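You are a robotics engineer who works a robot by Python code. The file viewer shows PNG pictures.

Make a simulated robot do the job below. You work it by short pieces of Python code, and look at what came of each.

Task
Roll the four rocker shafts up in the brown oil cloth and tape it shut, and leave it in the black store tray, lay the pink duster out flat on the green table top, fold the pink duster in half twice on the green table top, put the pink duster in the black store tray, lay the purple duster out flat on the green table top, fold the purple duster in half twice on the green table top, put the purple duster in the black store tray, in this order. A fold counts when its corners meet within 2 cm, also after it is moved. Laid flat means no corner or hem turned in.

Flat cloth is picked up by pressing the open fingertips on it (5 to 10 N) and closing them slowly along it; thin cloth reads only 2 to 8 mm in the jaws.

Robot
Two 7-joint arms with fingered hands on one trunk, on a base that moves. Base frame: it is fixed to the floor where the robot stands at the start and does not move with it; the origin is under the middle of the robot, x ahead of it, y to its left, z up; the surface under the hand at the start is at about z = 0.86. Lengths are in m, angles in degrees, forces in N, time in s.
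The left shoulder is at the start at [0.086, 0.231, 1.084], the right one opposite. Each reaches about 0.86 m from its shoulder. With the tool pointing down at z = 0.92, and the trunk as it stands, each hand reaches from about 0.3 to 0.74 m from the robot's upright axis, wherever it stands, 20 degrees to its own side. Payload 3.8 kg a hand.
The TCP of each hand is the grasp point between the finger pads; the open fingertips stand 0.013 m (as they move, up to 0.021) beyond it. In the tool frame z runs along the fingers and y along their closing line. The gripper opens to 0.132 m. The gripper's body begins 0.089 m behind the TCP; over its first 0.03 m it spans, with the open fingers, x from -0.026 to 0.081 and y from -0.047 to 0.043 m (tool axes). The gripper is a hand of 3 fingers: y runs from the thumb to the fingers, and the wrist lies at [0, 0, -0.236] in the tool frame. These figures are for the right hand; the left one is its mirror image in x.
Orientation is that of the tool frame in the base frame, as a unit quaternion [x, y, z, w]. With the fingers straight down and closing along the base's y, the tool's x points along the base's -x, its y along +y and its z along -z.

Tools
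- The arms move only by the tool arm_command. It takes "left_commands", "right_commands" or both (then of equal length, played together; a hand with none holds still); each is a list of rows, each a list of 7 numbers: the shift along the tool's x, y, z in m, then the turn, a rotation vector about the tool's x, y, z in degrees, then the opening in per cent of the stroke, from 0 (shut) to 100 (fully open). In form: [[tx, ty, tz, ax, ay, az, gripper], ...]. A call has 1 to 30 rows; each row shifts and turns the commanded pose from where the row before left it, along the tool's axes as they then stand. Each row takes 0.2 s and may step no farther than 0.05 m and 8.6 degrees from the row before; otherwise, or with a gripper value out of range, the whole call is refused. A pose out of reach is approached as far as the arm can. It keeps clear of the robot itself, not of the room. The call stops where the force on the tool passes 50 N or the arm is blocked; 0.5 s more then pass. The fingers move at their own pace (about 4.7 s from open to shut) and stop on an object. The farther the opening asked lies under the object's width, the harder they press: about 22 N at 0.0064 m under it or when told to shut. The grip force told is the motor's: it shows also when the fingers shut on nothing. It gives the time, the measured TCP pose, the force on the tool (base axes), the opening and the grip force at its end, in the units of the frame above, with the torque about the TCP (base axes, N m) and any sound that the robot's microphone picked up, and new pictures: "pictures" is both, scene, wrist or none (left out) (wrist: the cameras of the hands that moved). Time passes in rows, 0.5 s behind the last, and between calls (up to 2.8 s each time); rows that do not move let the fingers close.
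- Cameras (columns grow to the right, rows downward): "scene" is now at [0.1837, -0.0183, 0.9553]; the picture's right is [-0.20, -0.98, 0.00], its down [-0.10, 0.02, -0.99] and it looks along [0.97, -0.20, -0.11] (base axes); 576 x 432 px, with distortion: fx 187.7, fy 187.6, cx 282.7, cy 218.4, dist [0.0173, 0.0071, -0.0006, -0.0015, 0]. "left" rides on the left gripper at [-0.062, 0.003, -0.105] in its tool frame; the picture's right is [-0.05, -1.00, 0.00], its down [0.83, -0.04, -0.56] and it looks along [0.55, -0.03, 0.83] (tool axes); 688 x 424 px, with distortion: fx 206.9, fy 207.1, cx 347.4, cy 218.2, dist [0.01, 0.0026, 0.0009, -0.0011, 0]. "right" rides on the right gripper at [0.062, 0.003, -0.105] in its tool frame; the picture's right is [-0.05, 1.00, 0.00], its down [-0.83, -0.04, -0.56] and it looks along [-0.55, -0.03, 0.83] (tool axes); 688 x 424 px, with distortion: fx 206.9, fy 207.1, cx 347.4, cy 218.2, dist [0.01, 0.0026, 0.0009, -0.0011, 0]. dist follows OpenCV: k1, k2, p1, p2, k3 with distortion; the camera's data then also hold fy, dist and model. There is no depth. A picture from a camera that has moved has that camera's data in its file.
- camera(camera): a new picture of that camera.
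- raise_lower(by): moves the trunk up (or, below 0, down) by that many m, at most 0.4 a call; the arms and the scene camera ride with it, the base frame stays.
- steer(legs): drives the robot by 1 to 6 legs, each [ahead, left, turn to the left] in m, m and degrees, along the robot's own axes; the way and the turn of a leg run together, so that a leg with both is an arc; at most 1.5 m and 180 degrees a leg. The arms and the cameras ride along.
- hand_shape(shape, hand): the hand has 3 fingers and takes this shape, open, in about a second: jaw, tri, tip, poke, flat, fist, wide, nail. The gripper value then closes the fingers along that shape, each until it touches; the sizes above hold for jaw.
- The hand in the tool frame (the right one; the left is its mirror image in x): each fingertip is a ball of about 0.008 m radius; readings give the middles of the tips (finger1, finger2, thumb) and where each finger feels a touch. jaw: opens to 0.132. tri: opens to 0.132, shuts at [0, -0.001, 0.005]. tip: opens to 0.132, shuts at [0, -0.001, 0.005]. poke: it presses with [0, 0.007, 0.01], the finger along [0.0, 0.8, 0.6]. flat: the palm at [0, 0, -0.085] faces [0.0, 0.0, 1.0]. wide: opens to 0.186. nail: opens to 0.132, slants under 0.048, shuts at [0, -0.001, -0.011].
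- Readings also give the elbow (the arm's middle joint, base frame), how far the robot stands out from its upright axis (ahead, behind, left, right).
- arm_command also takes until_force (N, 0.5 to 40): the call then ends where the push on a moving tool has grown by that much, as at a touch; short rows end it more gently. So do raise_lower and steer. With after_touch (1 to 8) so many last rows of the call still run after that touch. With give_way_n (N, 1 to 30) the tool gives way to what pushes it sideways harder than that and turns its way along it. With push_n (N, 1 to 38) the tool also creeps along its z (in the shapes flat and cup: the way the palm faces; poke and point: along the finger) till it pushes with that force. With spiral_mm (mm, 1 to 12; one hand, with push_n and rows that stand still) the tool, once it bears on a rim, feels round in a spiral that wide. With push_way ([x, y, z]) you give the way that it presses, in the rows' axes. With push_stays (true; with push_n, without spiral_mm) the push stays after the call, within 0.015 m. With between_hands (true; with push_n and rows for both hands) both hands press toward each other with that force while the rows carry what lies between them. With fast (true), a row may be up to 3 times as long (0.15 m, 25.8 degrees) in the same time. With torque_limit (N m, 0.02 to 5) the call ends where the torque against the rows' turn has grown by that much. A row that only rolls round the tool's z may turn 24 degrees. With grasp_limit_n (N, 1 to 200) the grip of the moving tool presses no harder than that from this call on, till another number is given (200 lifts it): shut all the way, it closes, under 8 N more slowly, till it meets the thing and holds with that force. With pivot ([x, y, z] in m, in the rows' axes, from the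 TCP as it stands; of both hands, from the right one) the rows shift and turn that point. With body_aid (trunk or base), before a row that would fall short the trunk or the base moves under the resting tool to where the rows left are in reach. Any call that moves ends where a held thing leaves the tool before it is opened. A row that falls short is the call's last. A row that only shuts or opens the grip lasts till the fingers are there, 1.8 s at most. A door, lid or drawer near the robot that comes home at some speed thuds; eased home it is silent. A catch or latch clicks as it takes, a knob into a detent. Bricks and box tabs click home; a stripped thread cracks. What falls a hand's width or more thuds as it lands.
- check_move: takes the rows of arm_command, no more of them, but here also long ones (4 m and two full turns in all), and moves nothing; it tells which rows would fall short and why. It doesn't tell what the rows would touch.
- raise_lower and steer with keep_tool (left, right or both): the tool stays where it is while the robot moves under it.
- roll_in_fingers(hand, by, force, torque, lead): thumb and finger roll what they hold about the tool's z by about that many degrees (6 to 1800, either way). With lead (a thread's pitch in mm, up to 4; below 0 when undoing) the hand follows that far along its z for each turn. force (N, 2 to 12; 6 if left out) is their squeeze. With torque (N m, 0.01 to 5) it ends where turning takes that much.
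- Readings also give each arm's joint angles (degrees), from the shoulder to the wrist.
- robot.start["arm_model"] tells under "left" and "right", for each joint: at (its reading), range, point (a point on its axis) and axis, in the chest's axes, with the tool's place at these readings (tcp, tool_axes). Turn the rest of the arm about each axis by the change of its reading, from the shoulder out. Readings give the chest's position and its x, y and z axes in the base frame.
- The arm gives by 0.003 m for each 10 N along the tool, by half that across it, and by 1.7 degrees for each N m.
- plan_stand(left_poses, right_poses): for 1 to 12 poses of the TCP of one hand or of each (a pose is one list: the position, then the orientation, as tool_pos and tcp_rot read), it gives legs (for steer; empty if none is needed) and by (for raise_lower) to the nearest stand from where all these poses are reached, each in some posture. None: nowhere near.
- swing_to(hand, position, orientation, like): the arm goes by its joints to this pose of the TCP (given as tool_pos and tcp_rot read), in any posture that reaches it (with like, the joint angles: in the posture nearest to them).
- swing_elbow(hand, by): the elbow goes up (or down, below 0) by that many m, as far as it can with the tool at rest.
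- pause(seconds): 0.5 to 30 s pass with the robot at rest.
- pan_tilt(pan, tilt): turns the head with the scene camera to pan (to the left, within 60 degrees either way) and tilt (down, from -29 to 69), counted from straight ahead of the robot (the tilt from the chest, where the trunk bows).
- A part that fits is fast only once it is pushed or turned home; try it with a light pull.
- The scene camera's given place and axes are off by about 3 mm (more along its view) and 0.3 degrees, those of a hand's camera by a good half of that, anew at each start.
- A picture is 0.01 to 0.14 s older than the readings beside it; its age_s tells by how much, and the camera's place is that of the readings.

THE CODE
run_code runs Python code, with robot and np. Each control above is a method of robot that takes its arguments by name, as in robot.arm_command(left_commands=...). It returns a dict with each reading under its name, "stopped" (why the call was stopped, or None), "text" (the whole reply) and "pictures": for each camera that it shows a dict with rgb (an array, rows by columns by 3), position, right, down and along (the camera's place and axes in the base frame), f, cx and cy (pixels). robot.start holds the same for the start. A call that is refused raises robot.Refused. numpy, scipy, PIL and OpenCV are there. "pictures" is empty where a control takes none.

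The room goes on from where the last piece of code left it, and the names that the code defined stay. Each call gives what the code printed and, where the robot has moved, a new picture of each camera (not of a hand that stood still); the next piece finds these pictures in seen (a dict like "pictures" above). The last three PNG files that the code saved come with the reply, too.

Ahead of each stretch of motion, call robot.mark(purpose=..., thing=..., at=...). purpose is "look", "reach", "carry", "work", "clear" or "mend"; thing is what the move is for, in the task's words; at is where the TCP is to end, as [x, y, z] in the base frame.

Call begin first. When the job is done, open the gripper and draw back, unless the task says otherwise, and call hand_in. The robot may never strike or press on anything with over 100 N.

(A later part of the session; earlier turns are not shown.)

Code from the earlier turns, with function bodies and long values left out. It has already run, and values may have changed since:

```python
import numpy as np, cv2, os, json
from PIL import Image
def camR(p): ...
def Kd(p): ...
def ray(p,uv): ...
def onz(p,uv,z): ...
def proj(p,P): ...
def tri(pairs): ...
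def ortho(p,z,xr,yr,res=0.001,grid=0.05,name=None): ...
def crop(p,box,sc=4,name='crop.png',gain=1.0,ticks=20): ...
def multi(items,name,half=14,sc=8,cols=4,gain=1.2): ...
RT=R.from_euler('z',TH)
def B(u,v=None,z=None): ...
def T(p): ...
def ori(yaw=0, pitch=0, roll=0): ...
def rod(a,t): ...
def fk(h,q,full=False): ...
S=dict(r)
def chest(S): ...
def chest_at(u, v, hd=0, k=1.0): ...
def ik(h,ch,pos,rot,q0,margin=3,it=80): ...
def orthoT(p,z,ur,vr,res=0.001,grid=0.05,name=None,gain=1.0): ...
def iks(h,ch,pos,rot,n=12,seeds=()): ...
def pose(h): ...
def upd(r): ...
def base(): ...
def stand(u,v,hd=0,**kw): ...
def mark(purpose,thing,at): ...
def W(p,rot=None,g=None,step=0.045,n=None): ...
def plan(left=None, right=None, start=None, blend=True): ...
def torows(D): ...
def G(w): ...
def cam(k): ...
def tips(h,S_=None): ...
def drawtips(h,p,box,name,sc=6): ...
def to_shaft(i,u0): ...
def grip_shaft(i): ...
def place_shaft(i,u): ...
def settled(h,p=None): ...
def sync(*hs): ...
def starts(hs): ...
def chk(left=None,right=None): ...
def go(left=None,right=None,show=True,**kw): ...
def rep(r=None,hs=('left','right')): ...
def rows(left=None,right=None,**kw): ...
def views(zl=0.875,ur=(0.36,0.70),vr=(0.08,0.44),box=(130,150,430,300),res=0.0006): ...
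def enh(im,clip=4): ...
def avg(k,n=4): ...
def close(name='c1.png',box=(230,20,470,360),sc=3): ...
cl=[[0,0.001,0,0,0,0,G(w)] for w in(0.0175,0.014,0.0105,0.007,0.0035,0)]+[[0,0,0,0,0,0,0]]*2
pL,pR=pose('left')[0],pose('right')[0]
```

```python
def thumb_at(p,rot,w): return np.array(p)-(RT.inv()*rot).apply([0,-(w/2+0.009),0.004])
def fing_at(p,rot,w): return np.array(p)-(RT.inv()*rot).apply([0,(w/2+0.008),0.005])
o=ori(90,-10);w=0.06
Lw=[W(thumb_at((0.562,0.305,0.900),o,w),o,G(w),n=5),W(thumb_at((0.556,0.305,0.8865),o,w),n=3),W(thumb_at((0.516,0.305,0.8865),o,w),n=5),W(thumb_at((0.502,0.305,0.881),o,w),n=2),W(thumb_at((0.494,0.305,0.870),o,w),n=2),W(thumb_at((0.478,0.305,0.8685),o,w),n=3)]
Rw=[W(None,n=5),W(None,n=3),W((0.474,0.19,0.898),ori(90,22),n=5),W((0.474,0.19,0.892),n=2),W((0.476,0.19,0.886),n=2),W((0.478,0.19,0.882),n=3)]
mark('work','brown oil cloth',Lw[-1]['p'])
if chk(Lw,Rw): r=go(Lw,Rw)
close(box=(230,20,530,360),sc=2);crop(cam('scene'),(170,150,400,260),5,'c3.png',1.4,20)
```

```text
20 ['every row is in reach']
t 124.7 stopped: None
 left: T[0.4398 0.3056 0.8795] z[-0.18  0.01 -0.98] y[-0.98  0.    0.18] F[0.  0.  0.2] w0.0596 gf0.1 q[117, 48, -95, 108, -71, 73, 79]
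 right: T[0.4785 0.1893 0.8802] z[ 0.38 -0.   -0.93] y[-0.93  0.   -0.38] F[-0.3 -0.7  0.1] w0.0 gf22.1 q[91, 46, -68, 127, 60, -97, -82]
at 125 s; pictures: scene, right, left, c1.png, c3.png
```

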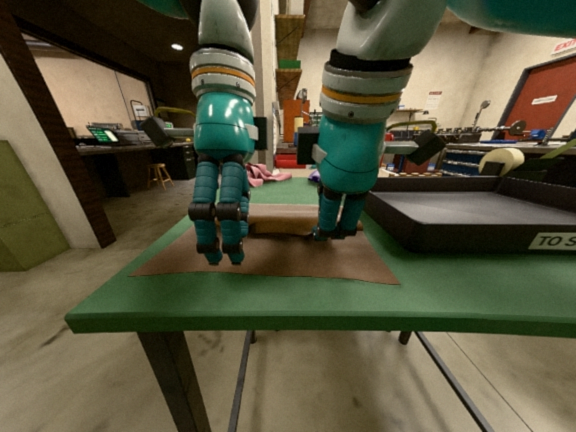

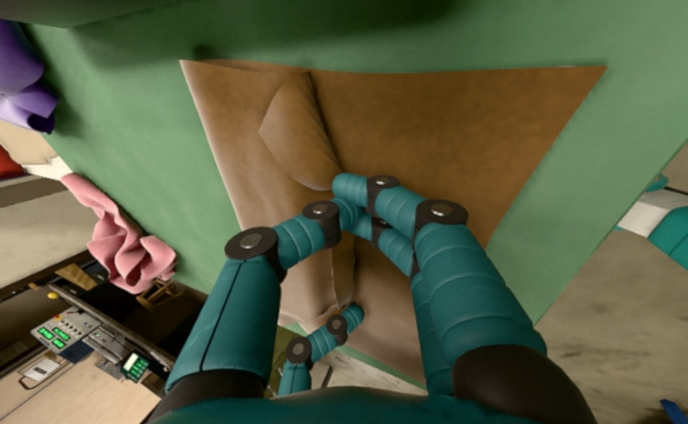

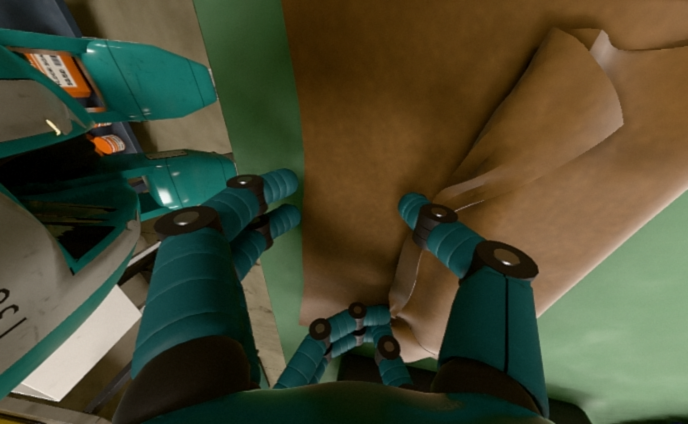

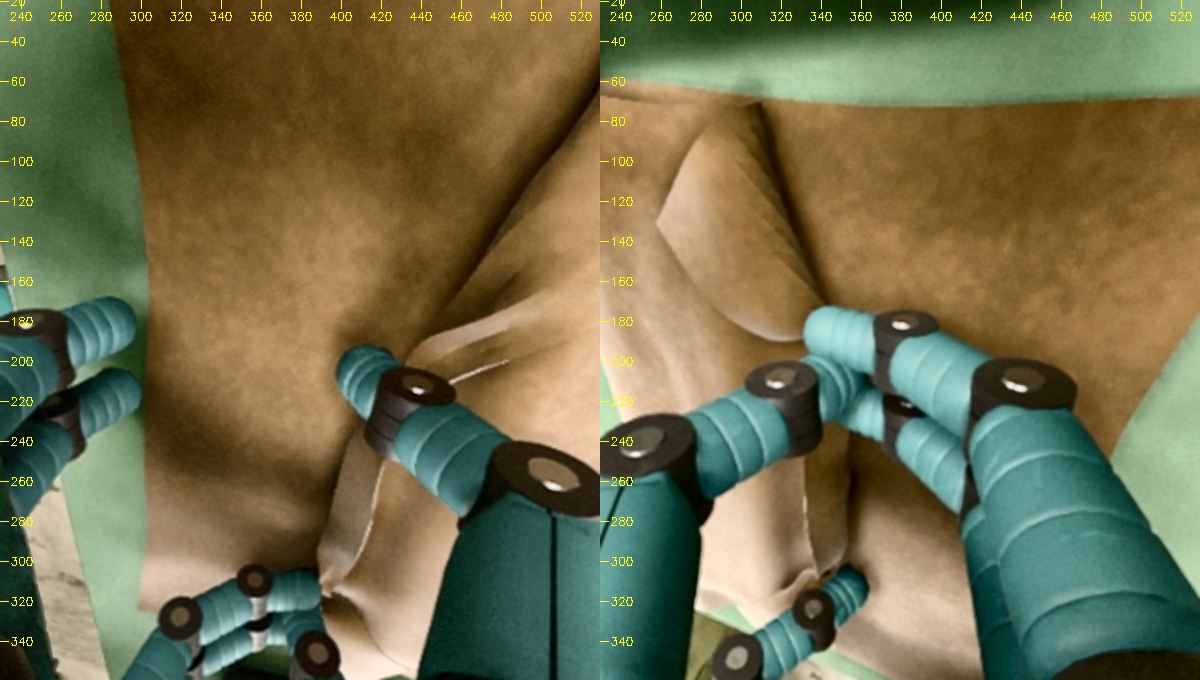

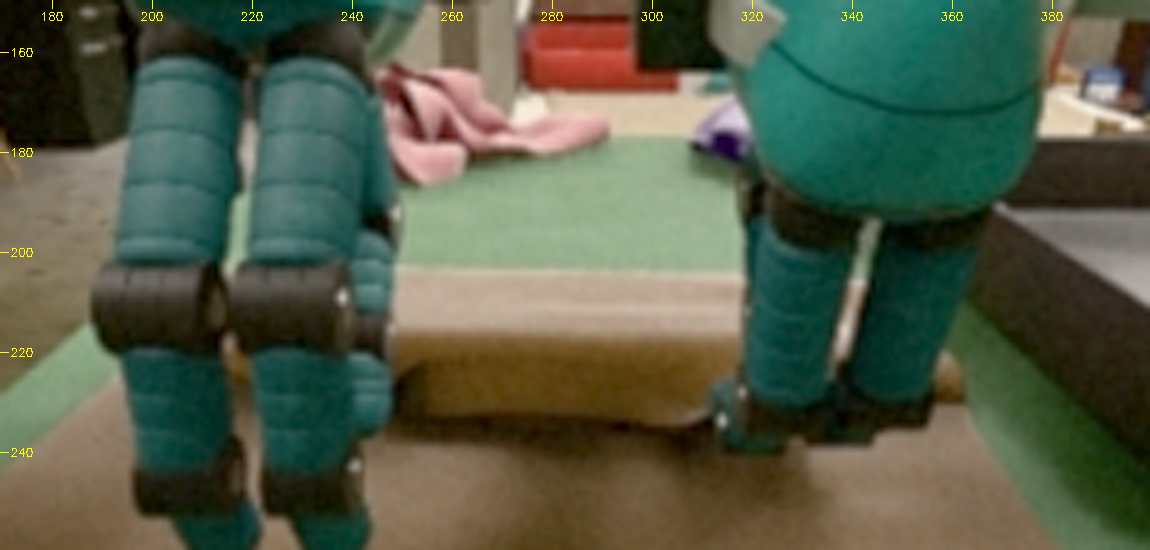

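```python
mark('reach','brown oil cloth',(0.576,0.196,0.895))
Lw=[W((0.437,0.306,0.886),ori(90,-10),n=3),W((0.45,0.31,0.925),ori(90,-4),G(0.03),n=3),W((0.56,0.312,0.925),ori(90,0),0,n=5),W((0.579,0.312,0.905),n=3)]
Rw=[W((0.476,0.19,0.885),ori(90,22),G(0.014),n=3),W((0.465,0.192,0.928),ori(90,10),G(0.014),n=3),W((0.555,0.196,0.928),ori(90,0),0,n=5),W((0.574,0.196,0.908),n=3)]
if chk(Lw,Rw): r=go(Lw,Rw)
A=views(0.872,(0.38,0.64))
```

```text
14 ['every row is in reach']
t 128.2 stopped: None
 left: T[0.5785 0.3117 0.904 ] z[-0.  0. -1.] y[-1.  0.  0.] F[-0.2 -0.1  0.1] w0.0 gf7.7 q[118, 44, -95, 85, -75, 75, 63]
 right: T[0.5739 0.1961 0.9066] z[ 0. -0. -1.] y[-1. -0. -0.] F[-0.3 -0.2  0.1] w0.0 gf2.7 q[98, 39, -62, 86, 83, -98, -114]
at 128 s; pictures: scene, right, left, o.png, c3.png
```

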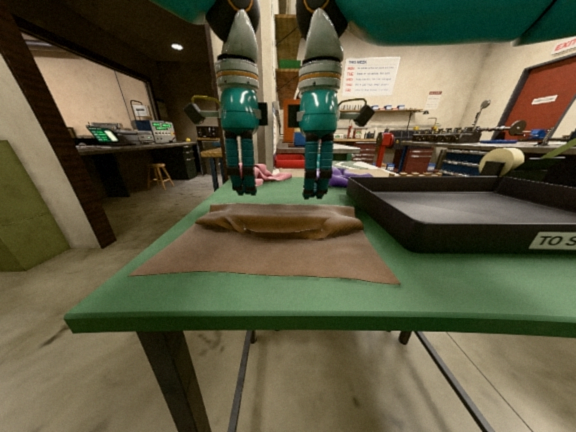

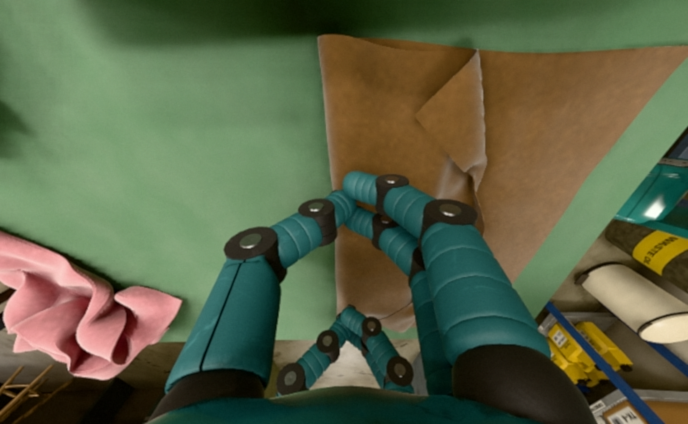

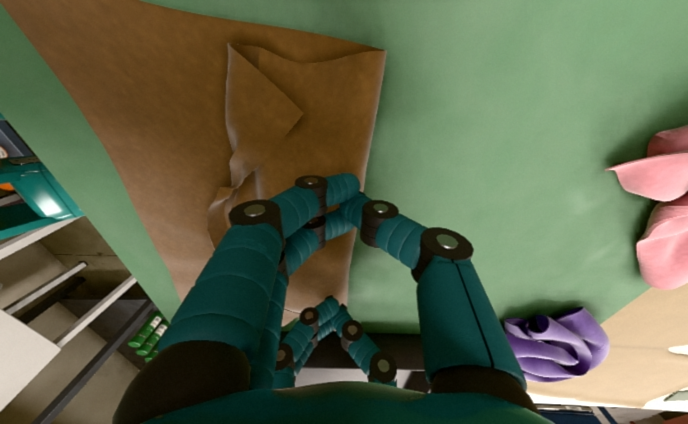

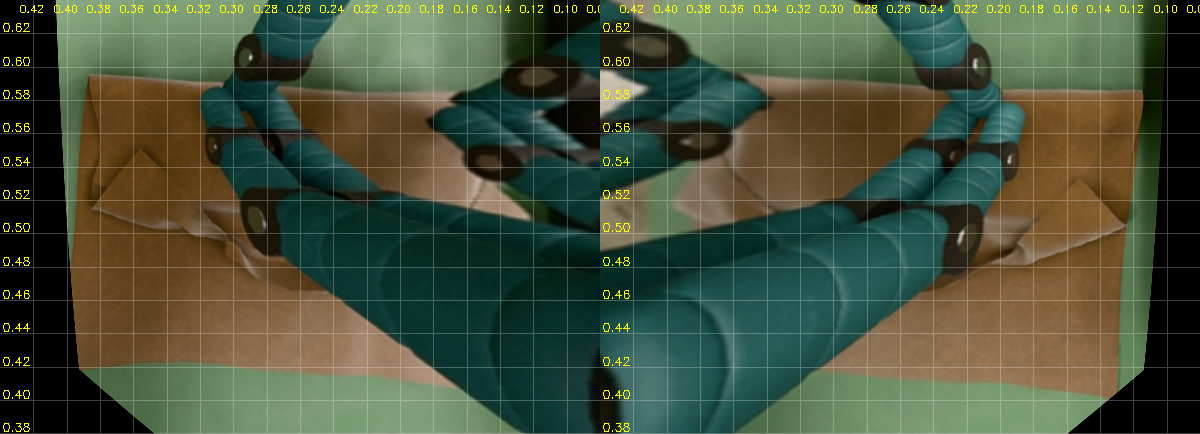

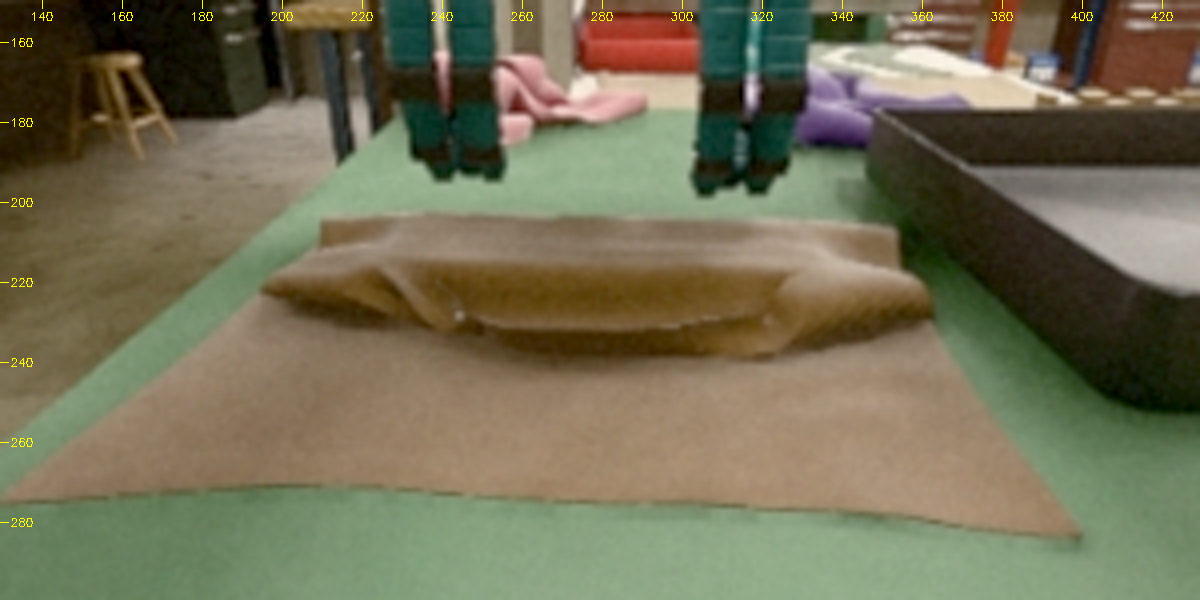

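```python
mark('work','brown oil cloth',(0.525,0.196,0.893))
r=go([W((0.579,0.312,0.892),n=3)],[W((0.574,0.196,0.895),n=3)],show=False)
st=[[0,0,0,0,0,0,0]]*4+[[0,0.006,0,0,0,0,0]]*8
r=rows(st,st,push_n=4)
A=views(0.872,(0.38,0.64))
```

```text
t 132.7 stopped: None
 left: T[0.5313 0.3124 0.8852] z[-0.  0. -1.] y[-1.  0.  0.] F[ 1.1 -0.1  1.6] w0.0 gf21.7 q[118, 47, -96, 98, -78, 72, 72]
 right: T[0.5265 0.1963 0.8908] z[ 0.01 -0.   -1.  ] y[-1.   -0.   -0.01] F[ 1.2 -0.4  2.3] w0.0 gf21.7 q[94, 41, -61, 98, 82, -98, -105]
at 135 s; pictures: scene, right, left, o.png, c3.png
```

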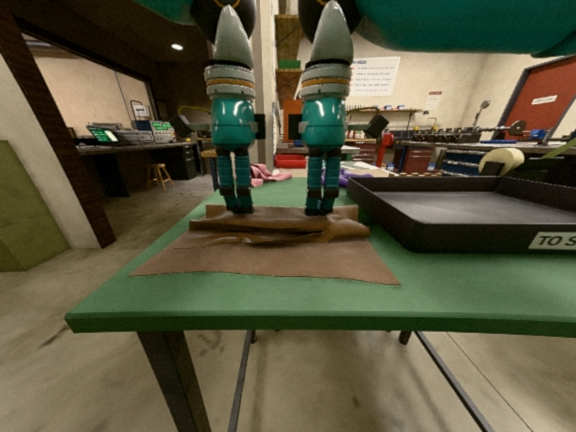

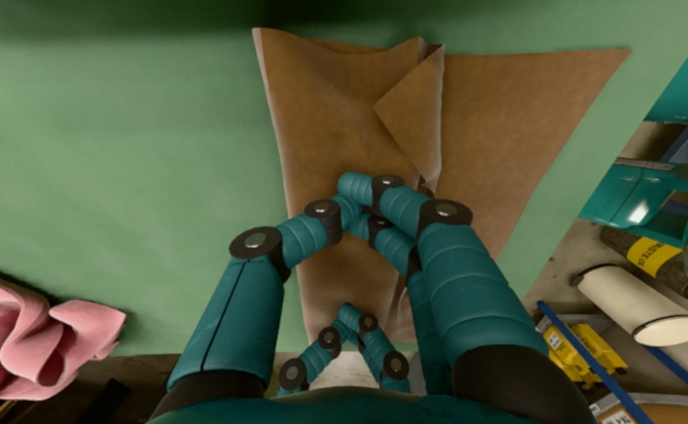

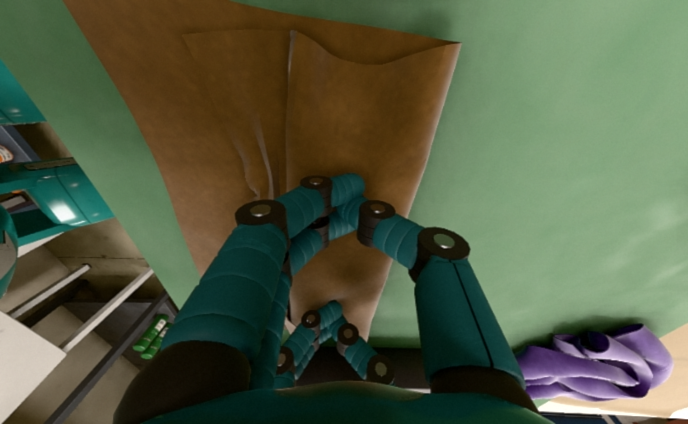

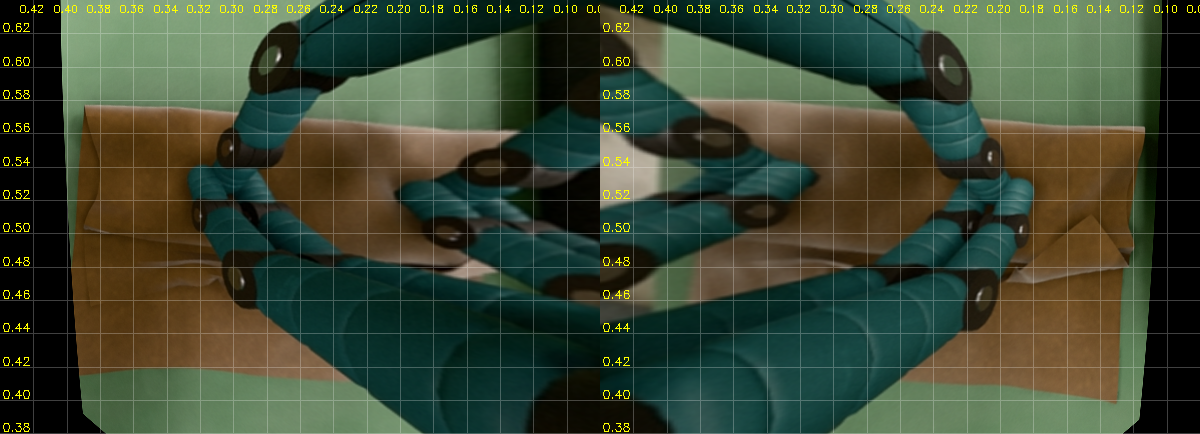

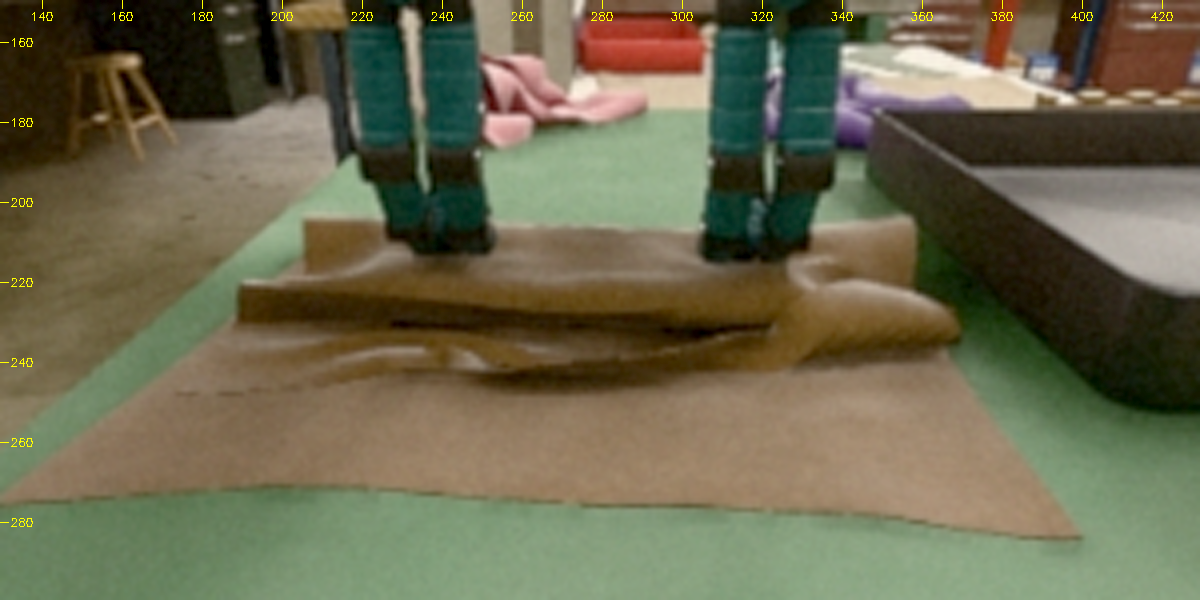

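```python
mark('work','brown oil cloth',(0.467,0.196,0.893))
r=rows([[0,0.0066,0,0,0,0,0]]*10,[[0,0.006,0,0,0,0,0]]*10,push_n=3)
A=views(0.872,(0.36,0.62))
```

```text
t 138.8 stopped: None
 left: T[0.4642 0.3129 0.886 ] z[-0.  0. -1.] y[-1.  0.  0.] F[-0.4  0.   0.2] w0.0 gf21.5 q[119, 51, -96, 113, -81, 70, 84]
 right: T[0.4666 0.1965 0.8928] z[ 0.01 -0.   -1.  ] y[-1.    0.   -0.01] F[0.8 0.1 4.4] w0.0 gf22.4 q[92, 43, -60, 112, 83, -99, -94]
at 141 s; pictures: scene, right, left, o.png, c3.png
```

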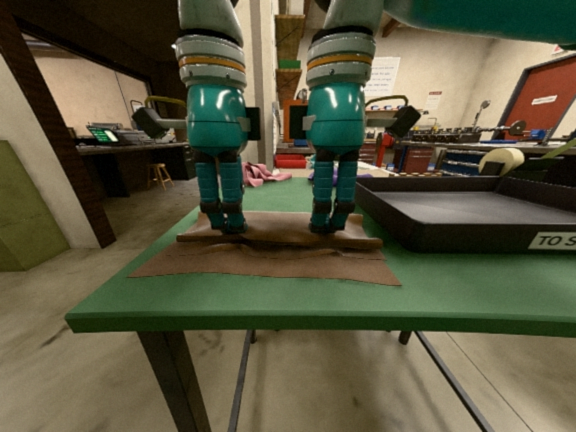

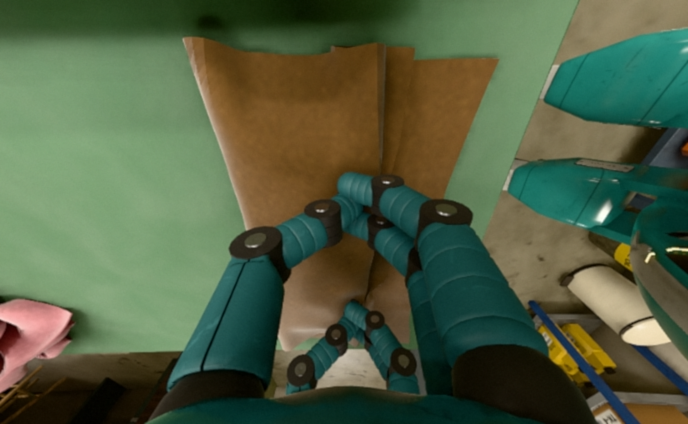

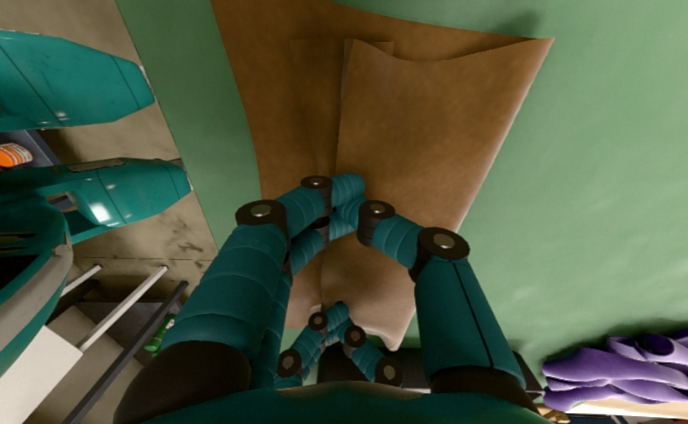

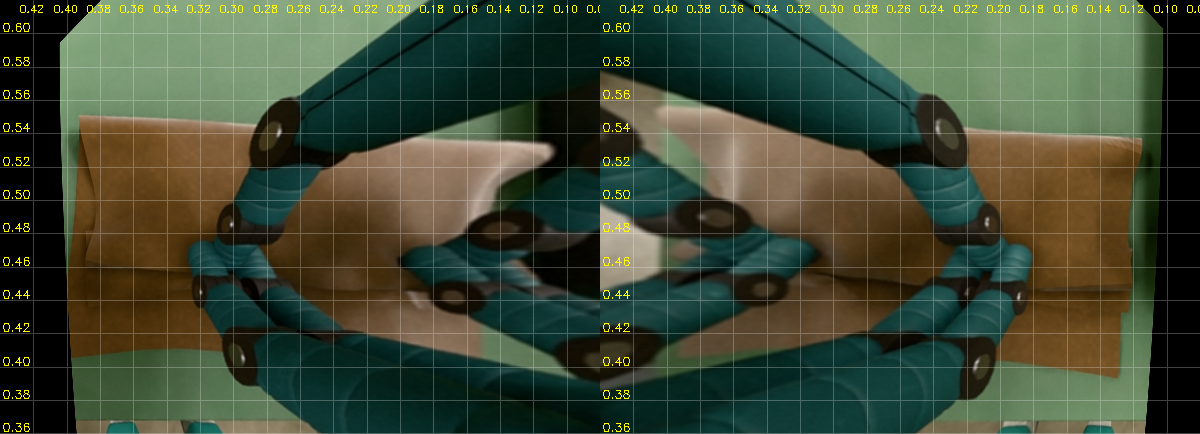

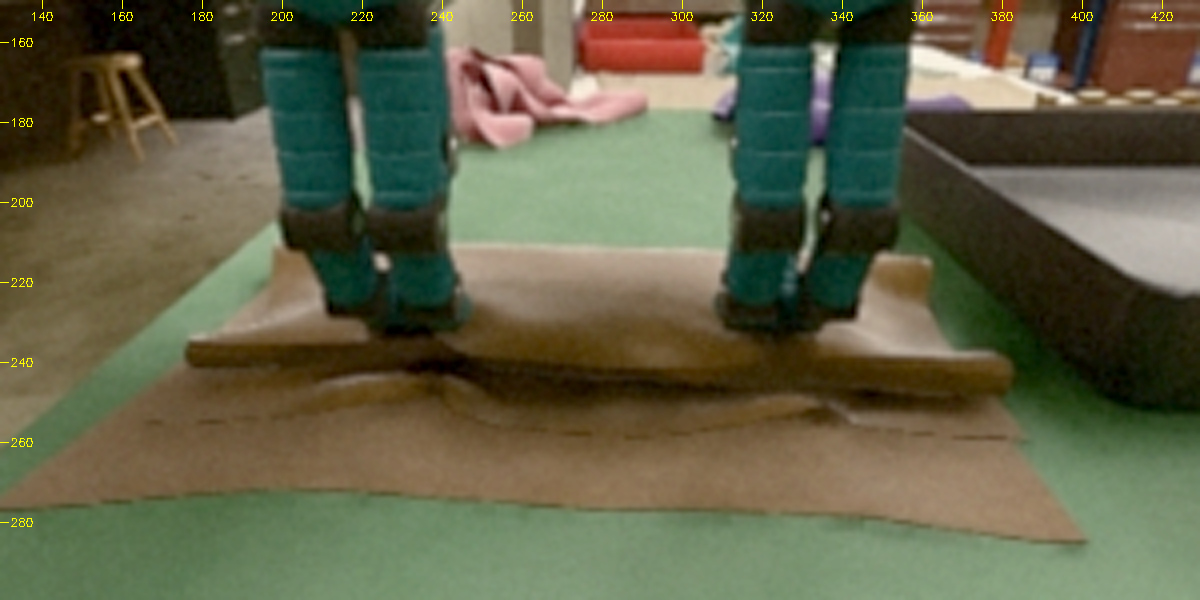

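```python
pl=avg('left');pr=avg('right')
a=enh(crop(pl,(240,0,570,130),4,None,1.3,20));b=enh(crop(pr,(170,10,500,140),4,None,1.3,20))
Image.fromarray(np.vstack([a,b])).save('c1.png')
print(T(onz(pl,[(290,39),(395,41),(345,39),(553,38)],0.860)).round(3))
print(T(onz(pr,[(415,46),(331,47),(385,43),(183,38)],0.863)).round(3))
a=enh(crop(pl,(260,260,440,370),4,None,1.3,20));b=enh(crop(pr,(260,260,440,370),4,None,1.3,20))
Image.fromarray(np.hstack([a,b])).save('c2.png')
```

```text
[[0.434 0.389 0.86 ]
 [0.484 0.391 0.86 ]
 [0.46  0.39  0.86 ]
 [0.559 0.395 0.86 ]]
[[0.43  0.122 0.863]
 [0.472 0.12  0.863]
 [0.445 0.12  0.863]
 [0.544 0.113 0.863]]
at 148 s; pictures: c1.png, c2.png
```

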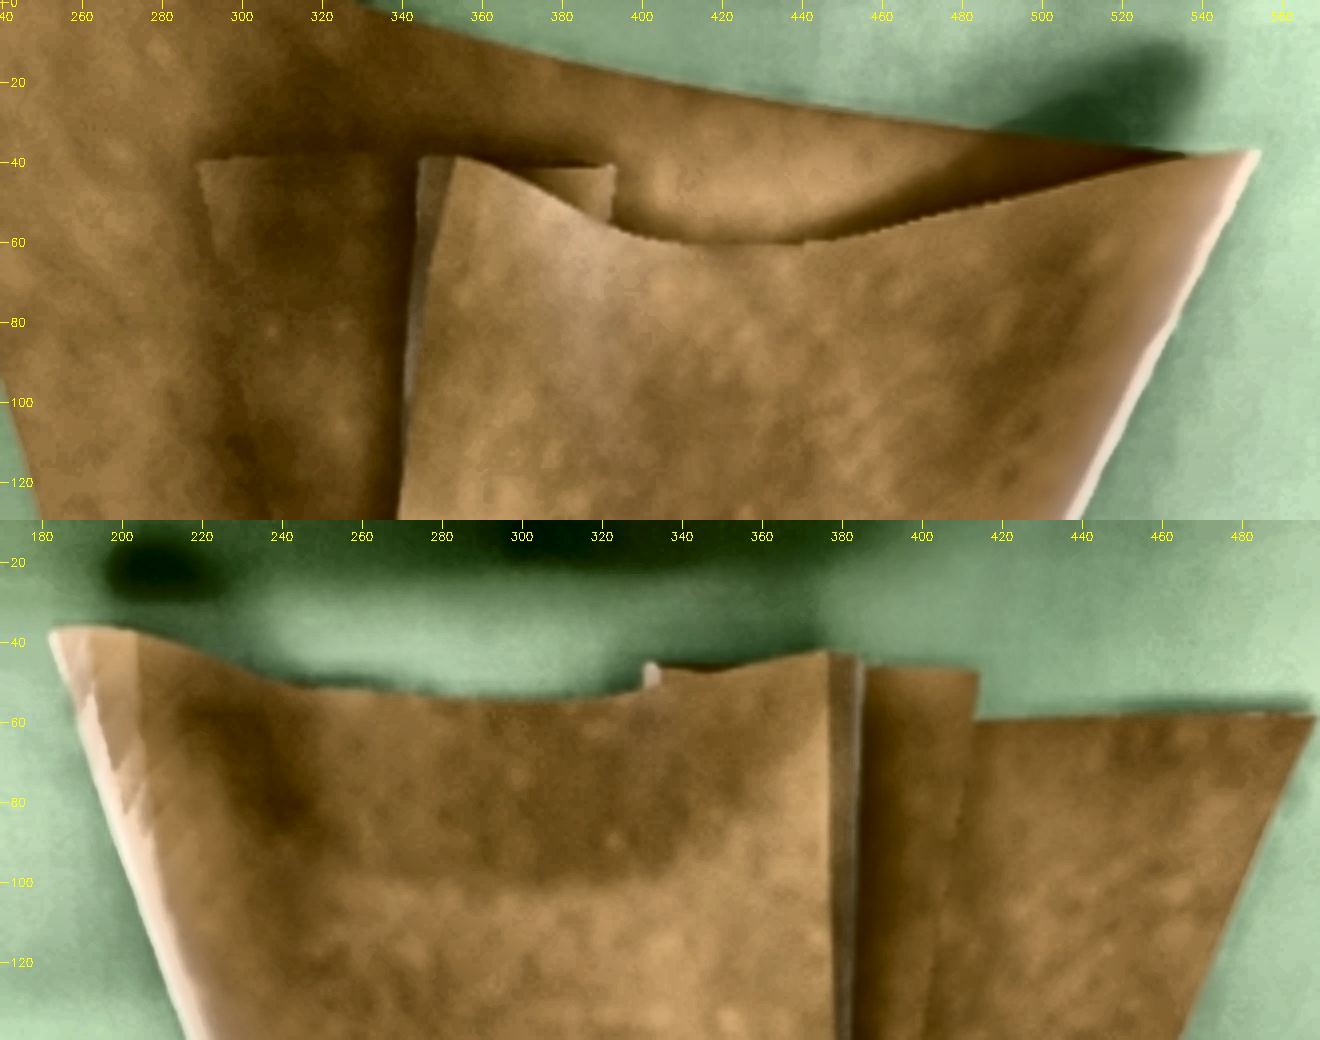

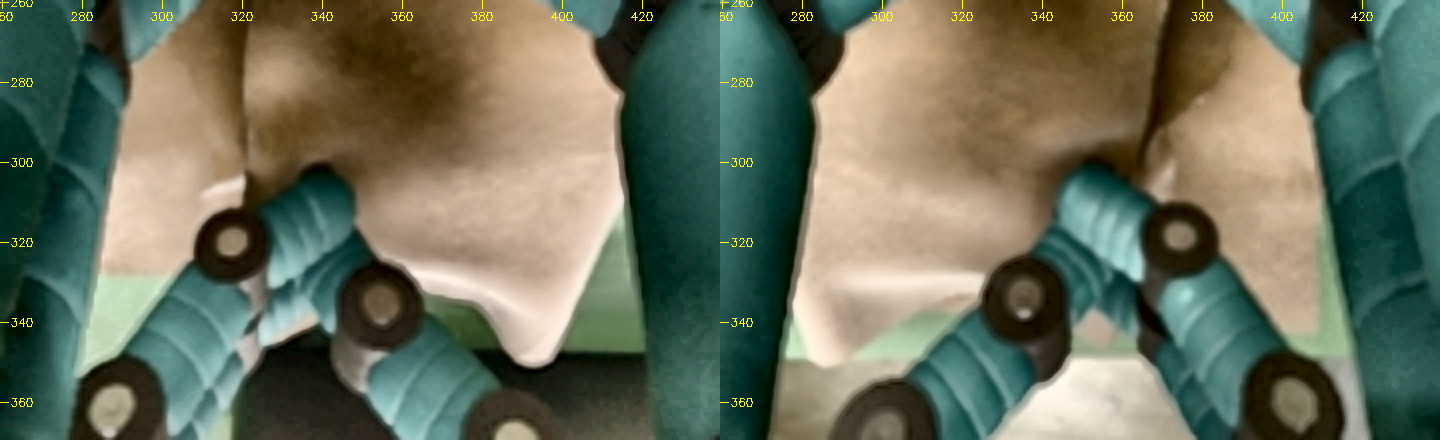

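```python
o=ori(90,4);w=0.104
aL=fing_at((0.445,0.312,0.8705),o,w);aR=fing_at((0.437,0.196,0.874),o,w)
pL,pR=pose('left')[0],pose('right')[0]
mark('reach','brown oil cloth',aR)
Lw=[W(pL+[0.004,0,0.025],ori(90,1),0,n=2),W(aL+[0,0,0.035],o,G(w),n=8),W(aL,n=5)]
Rw=[W(pR+[0.004,0,0.022],ori(90,1),0,n=2),W(aR+[0,0,0.035],o,G(w),n=8),W(aR,n=5)]
if chk(Lw,Rw): r=go(Lw,Rw)
hold=[[0,0,0,0,0,0,G(w)]]*5
r=rows(hold,hold,push_n=3)
print(T(S['left_wrist_torque']),T(S['right_wrist_torque']))
A=views(0.866,(0.36,0.62))
```

```text
15 ['every row is in reach']
t 152.9 stopped: None
 left: T[0.5044 0.3117 0.8792] z[ 0.07  0.   -1.  ] y[-1.   -0.   -0.07] F[-0.2  0.2  0.1] w0.1029 gf0.1 q[117, 49, -96, 108, -85, 70, 82]
 right: T[0.4966 0.1947 0.8805] z[ 0.06 -0.   -1.  ] y[-1.   -0.   -0.06] F[-0.  -0.4  0.1] w0.1036 gf0.1 q[91, 43, -62, 108, 79, -97, -98]
t 154.3 stopped: None
 left: T[0.5054 0.3117 0.8747] z[ 0.06  0.   -1.  ] y[-1.   -0.   -0.06] F[0.4 0.7 2.7] w0.1029 gf0.1 q[117, 49, -96, 107, -86, 70, 82]
 right: T[0.4968 0.1948 0.8788] z[ 0.06 -0.   -1.  ] y[-1.    0.   -0.06] F[ 0.5 -0.8  3.1] w0.1036 gf0.1 q[91, 43, -62, 108, 79, -97, -98]
[-0.0981856   0.15543355 -0.01      ] [0.11509987 0.21296014 0.03      ]
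at 154 s; pictures: scene, right, left, o.png, c3.png
```

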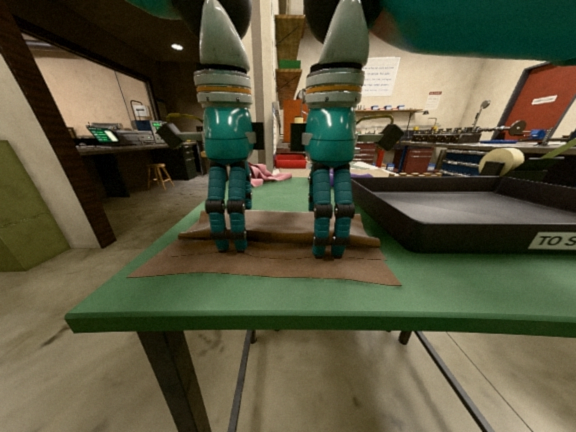

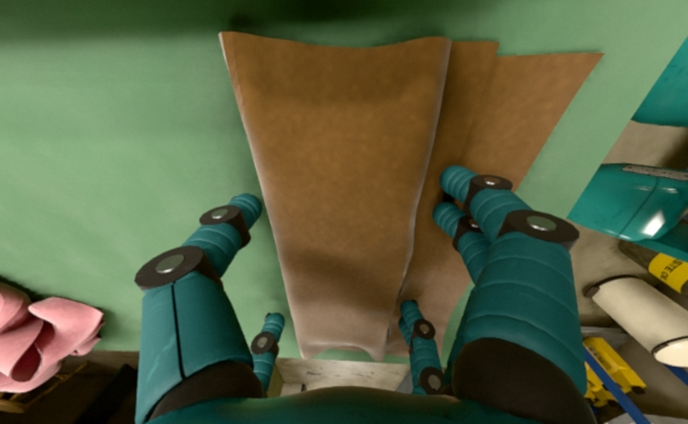

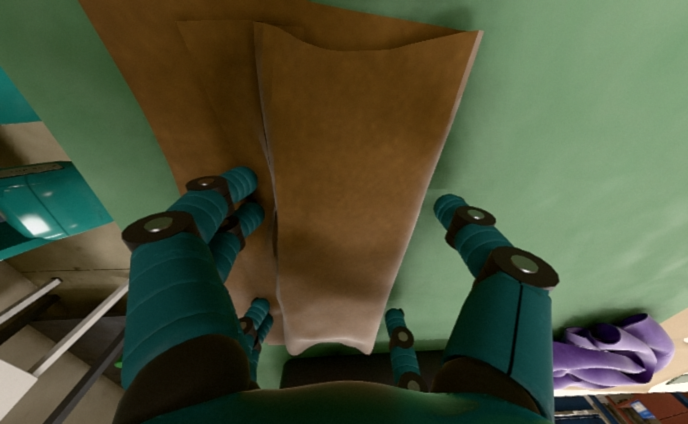

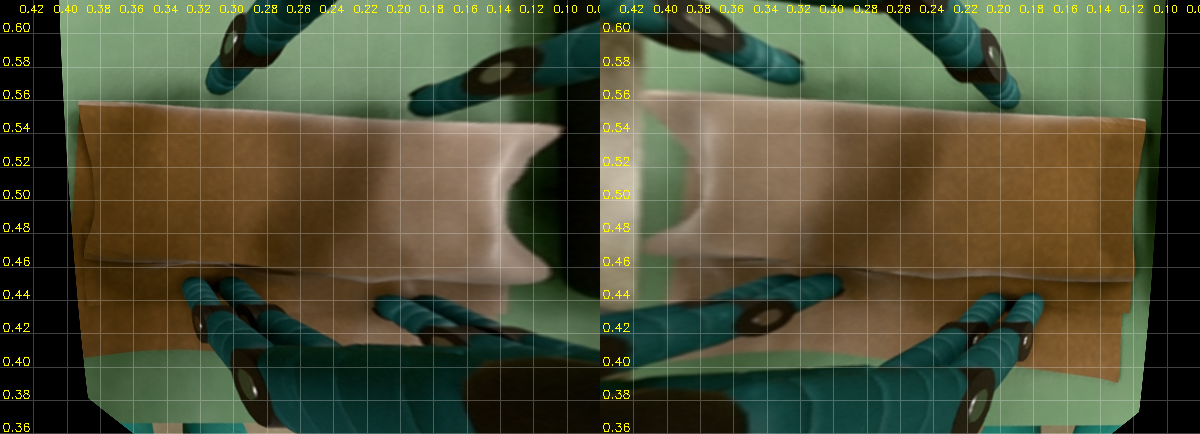

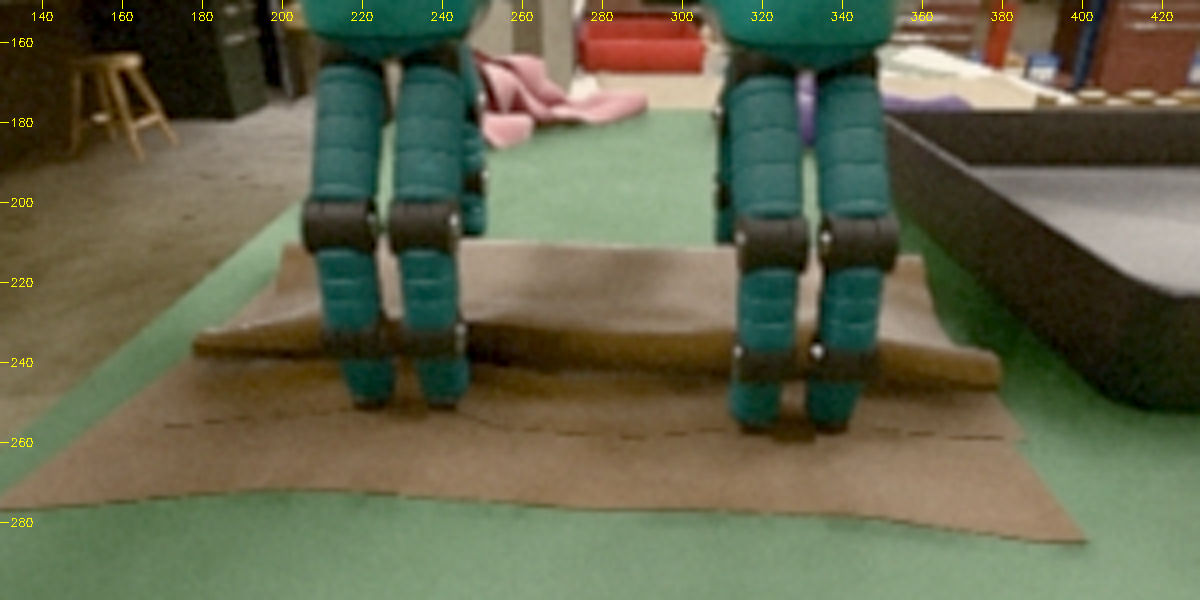

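```python
def ftip(h):
    t=T(tips(h));return (t[0]+t[1])/2,t[2]
def claw(h,f0,seq):
    # seq of (du,dz,pitch,w): finger tips at f0+(du,0,dz)
    return [W(fing_at(f0+[du,0,dz],ori(90,p),w),ori(90,p),G(w),n=1) for du,dz,p,w in seq]
def nomtip(h,w):
    p,q=pose(h);return p+(RT.inv()*q).apply([0,w/2+0.008,0.005])
fL,fR=nomtip('left',0.104),nomtip('right',0.104)
seq=[(0,0,3.6+5.4*t,0.104-0.036*t) for t in np.linspace(0,1,11)[1:]]
mark('work','brown oil cloth',(0.48,0.196,0.88))
r=go(claw('left',fL,seq),claw('right',fR,seq),push_n=5)
print(T(S['left_wrist_torque']),T(S['right_wrist_torque']),ftip('left'),ftip('right'))
A=views(0.866,(0.36,0.62))
```

```text
t 156.8 stopped: None
 left: T[0.487  0.3112 0.8784] z[ 0.17 -0.   -0.99] y[-0.99  0.   -0.17] F[-0.7  0.7  7.6] w0.0614 gf5.0 q[118, 50, -97, 116, -94, 69, 92]
 right: T[0.4788 0.1955 0.8818] z[ 0.17  0.   -0.99] y[-0.99  0.   -0.17] F[ 1.5 -1.   6.7] w0.0655 gf4.8 q[91, 44, -63, 117, 73, -97, -91]
  > left_touch: [-, -, [0.0002, -0.037, 0.0105]]
  > right_touch: [-, -, [0.0, -0.0407, 0.0115]]
[ 0.03485047 -0.25784772 -0.03      ] [ 0.03127257 -0.00469322 -0.01      ] (array([0.45071113, 0.31147455, 0.86697965]), array([0.5281913 , 0.31106755, 0.88108657])) (array([0.44170849, 0.19523343, 0.87009403]), array([0.52287052, 0.19540957, 0.88521291]))
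at 157 s; pictures: scene, right, left, o.png, c3.png
```

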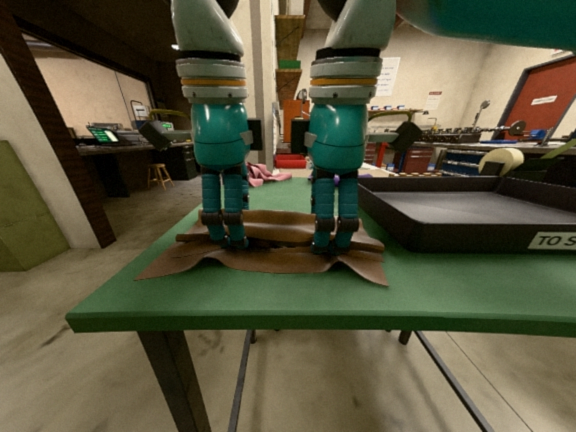

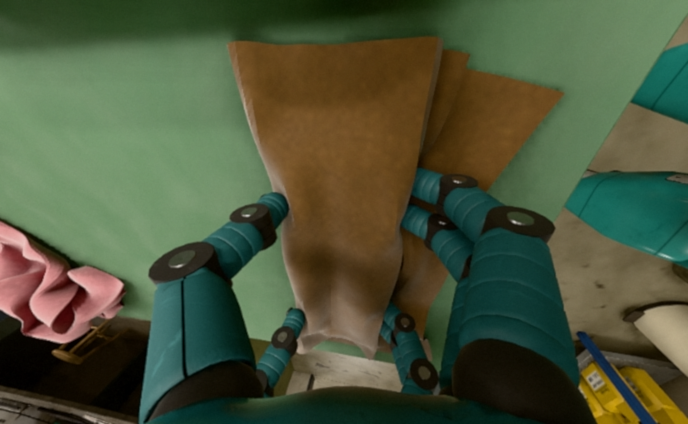

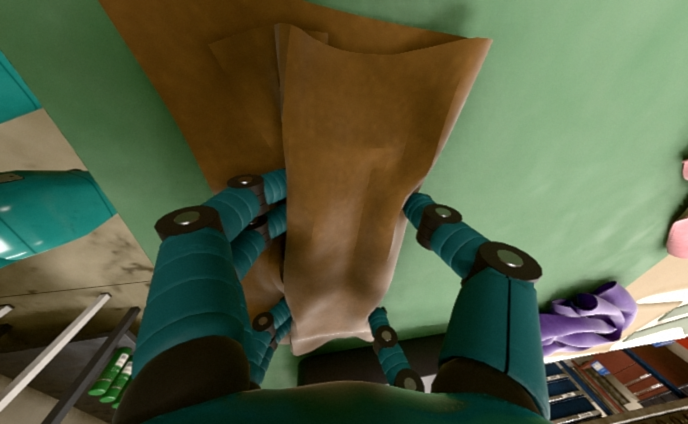

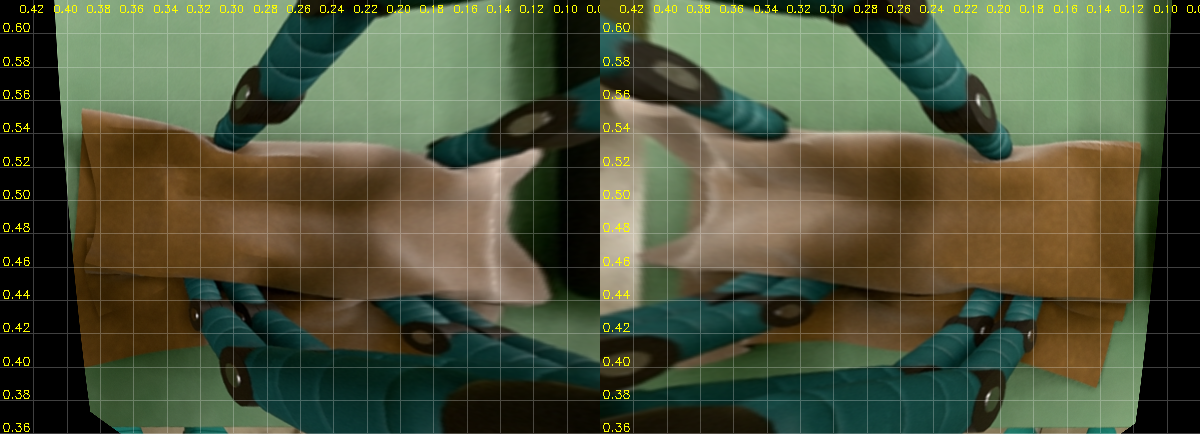

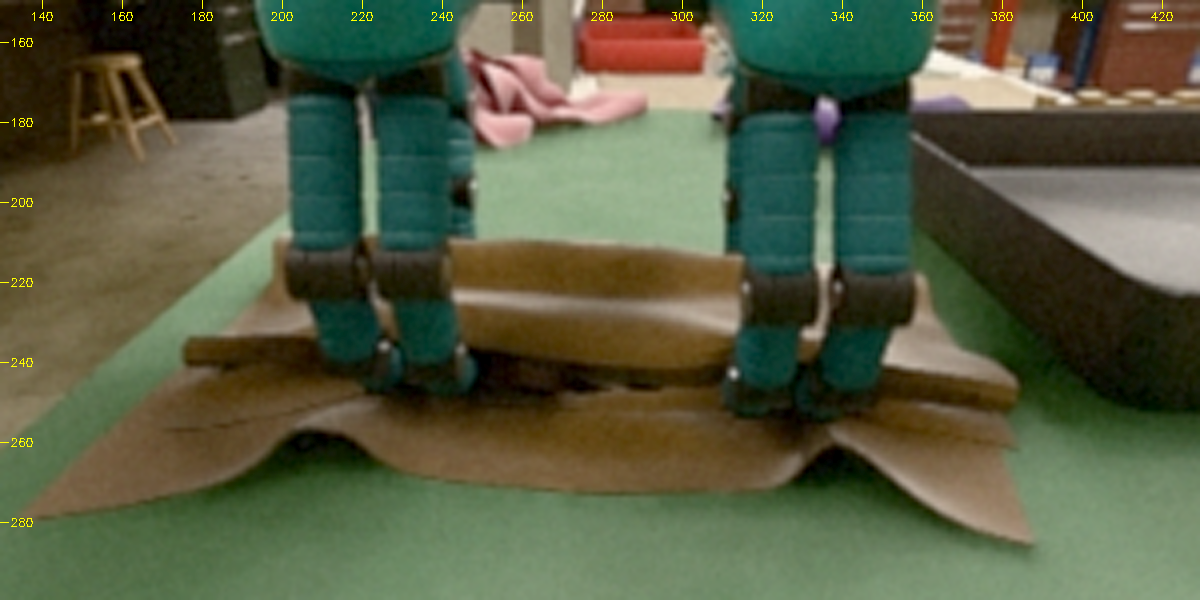

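```python
def nomthumb(h,w):
    p,q=pose(h);return p+(RT.inv()*q).apply([0,-(w/2+0.009),0.004])
def thumbpath(t0,seq): return [W(thumb_at(t0+[du,0,dz],ori(90,p),w),ori(90,p),G(w),n=n) for du,dz,p,w,n in seq]
tL,tR=nomthumb('left',0.068),nomthumb('right',0.068)
seq=[(0,0,8,0.073,1),(0,0,6.5,0.078,1),(0,0,5,0.083,1),(-0.002,0.0005,3.5,0.088,1),(-0.012,0.003,0,0.088,2),(-0.024,0.004,-2,0.088,2),(-0.066,0.003,-2,0.088,7)]
mark('work','brown oil cloth',(0.41,0.196,0.895))
Lw,Rw=thumbpath(tL,seq),thumbpath(tR,seq)
if chk(Lw,Rw): r=go(Lw,Rw,push_n=4)
print(ftip('left'),ftip('right'))
A=views(0.868,(0.34,0.60))
```

```text
15 ['every row is in reach']
t 160.8 stopped: None
 left: T[0.4112 0.3107 0.8894] z[-0.03 -0.   -1.  ] y[-1.   -0.    0.03] F[0.5 0.8 4.9] w0.0884 gf0.0 q[118, 52, -93, 122, -82, 71, 93]
 right: T[0.4031 0.1949 0.8937] z[-0.03 -0.   -1.  ] y[-1.   -0.    0.03] F[ 1.5 -0.4  4.4] w0.0873 gf0.1 q[90, 44, -59, 123, 86, -101, -84]
  > left_touch: [-, -, [0.0037, -0.0568, 0.0128]]
(array([0.35884143, 0.31094765, 0.88563057]), array([0.46226804, 0.3111982 , 0.88465837])) (array([0.35131544, 0.19467541, 0.89018664]), array([0.45673521, 0.19477763, 0.88760411]))
at 161 s; pictures: scene, right, left, o.png, c3.png
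```

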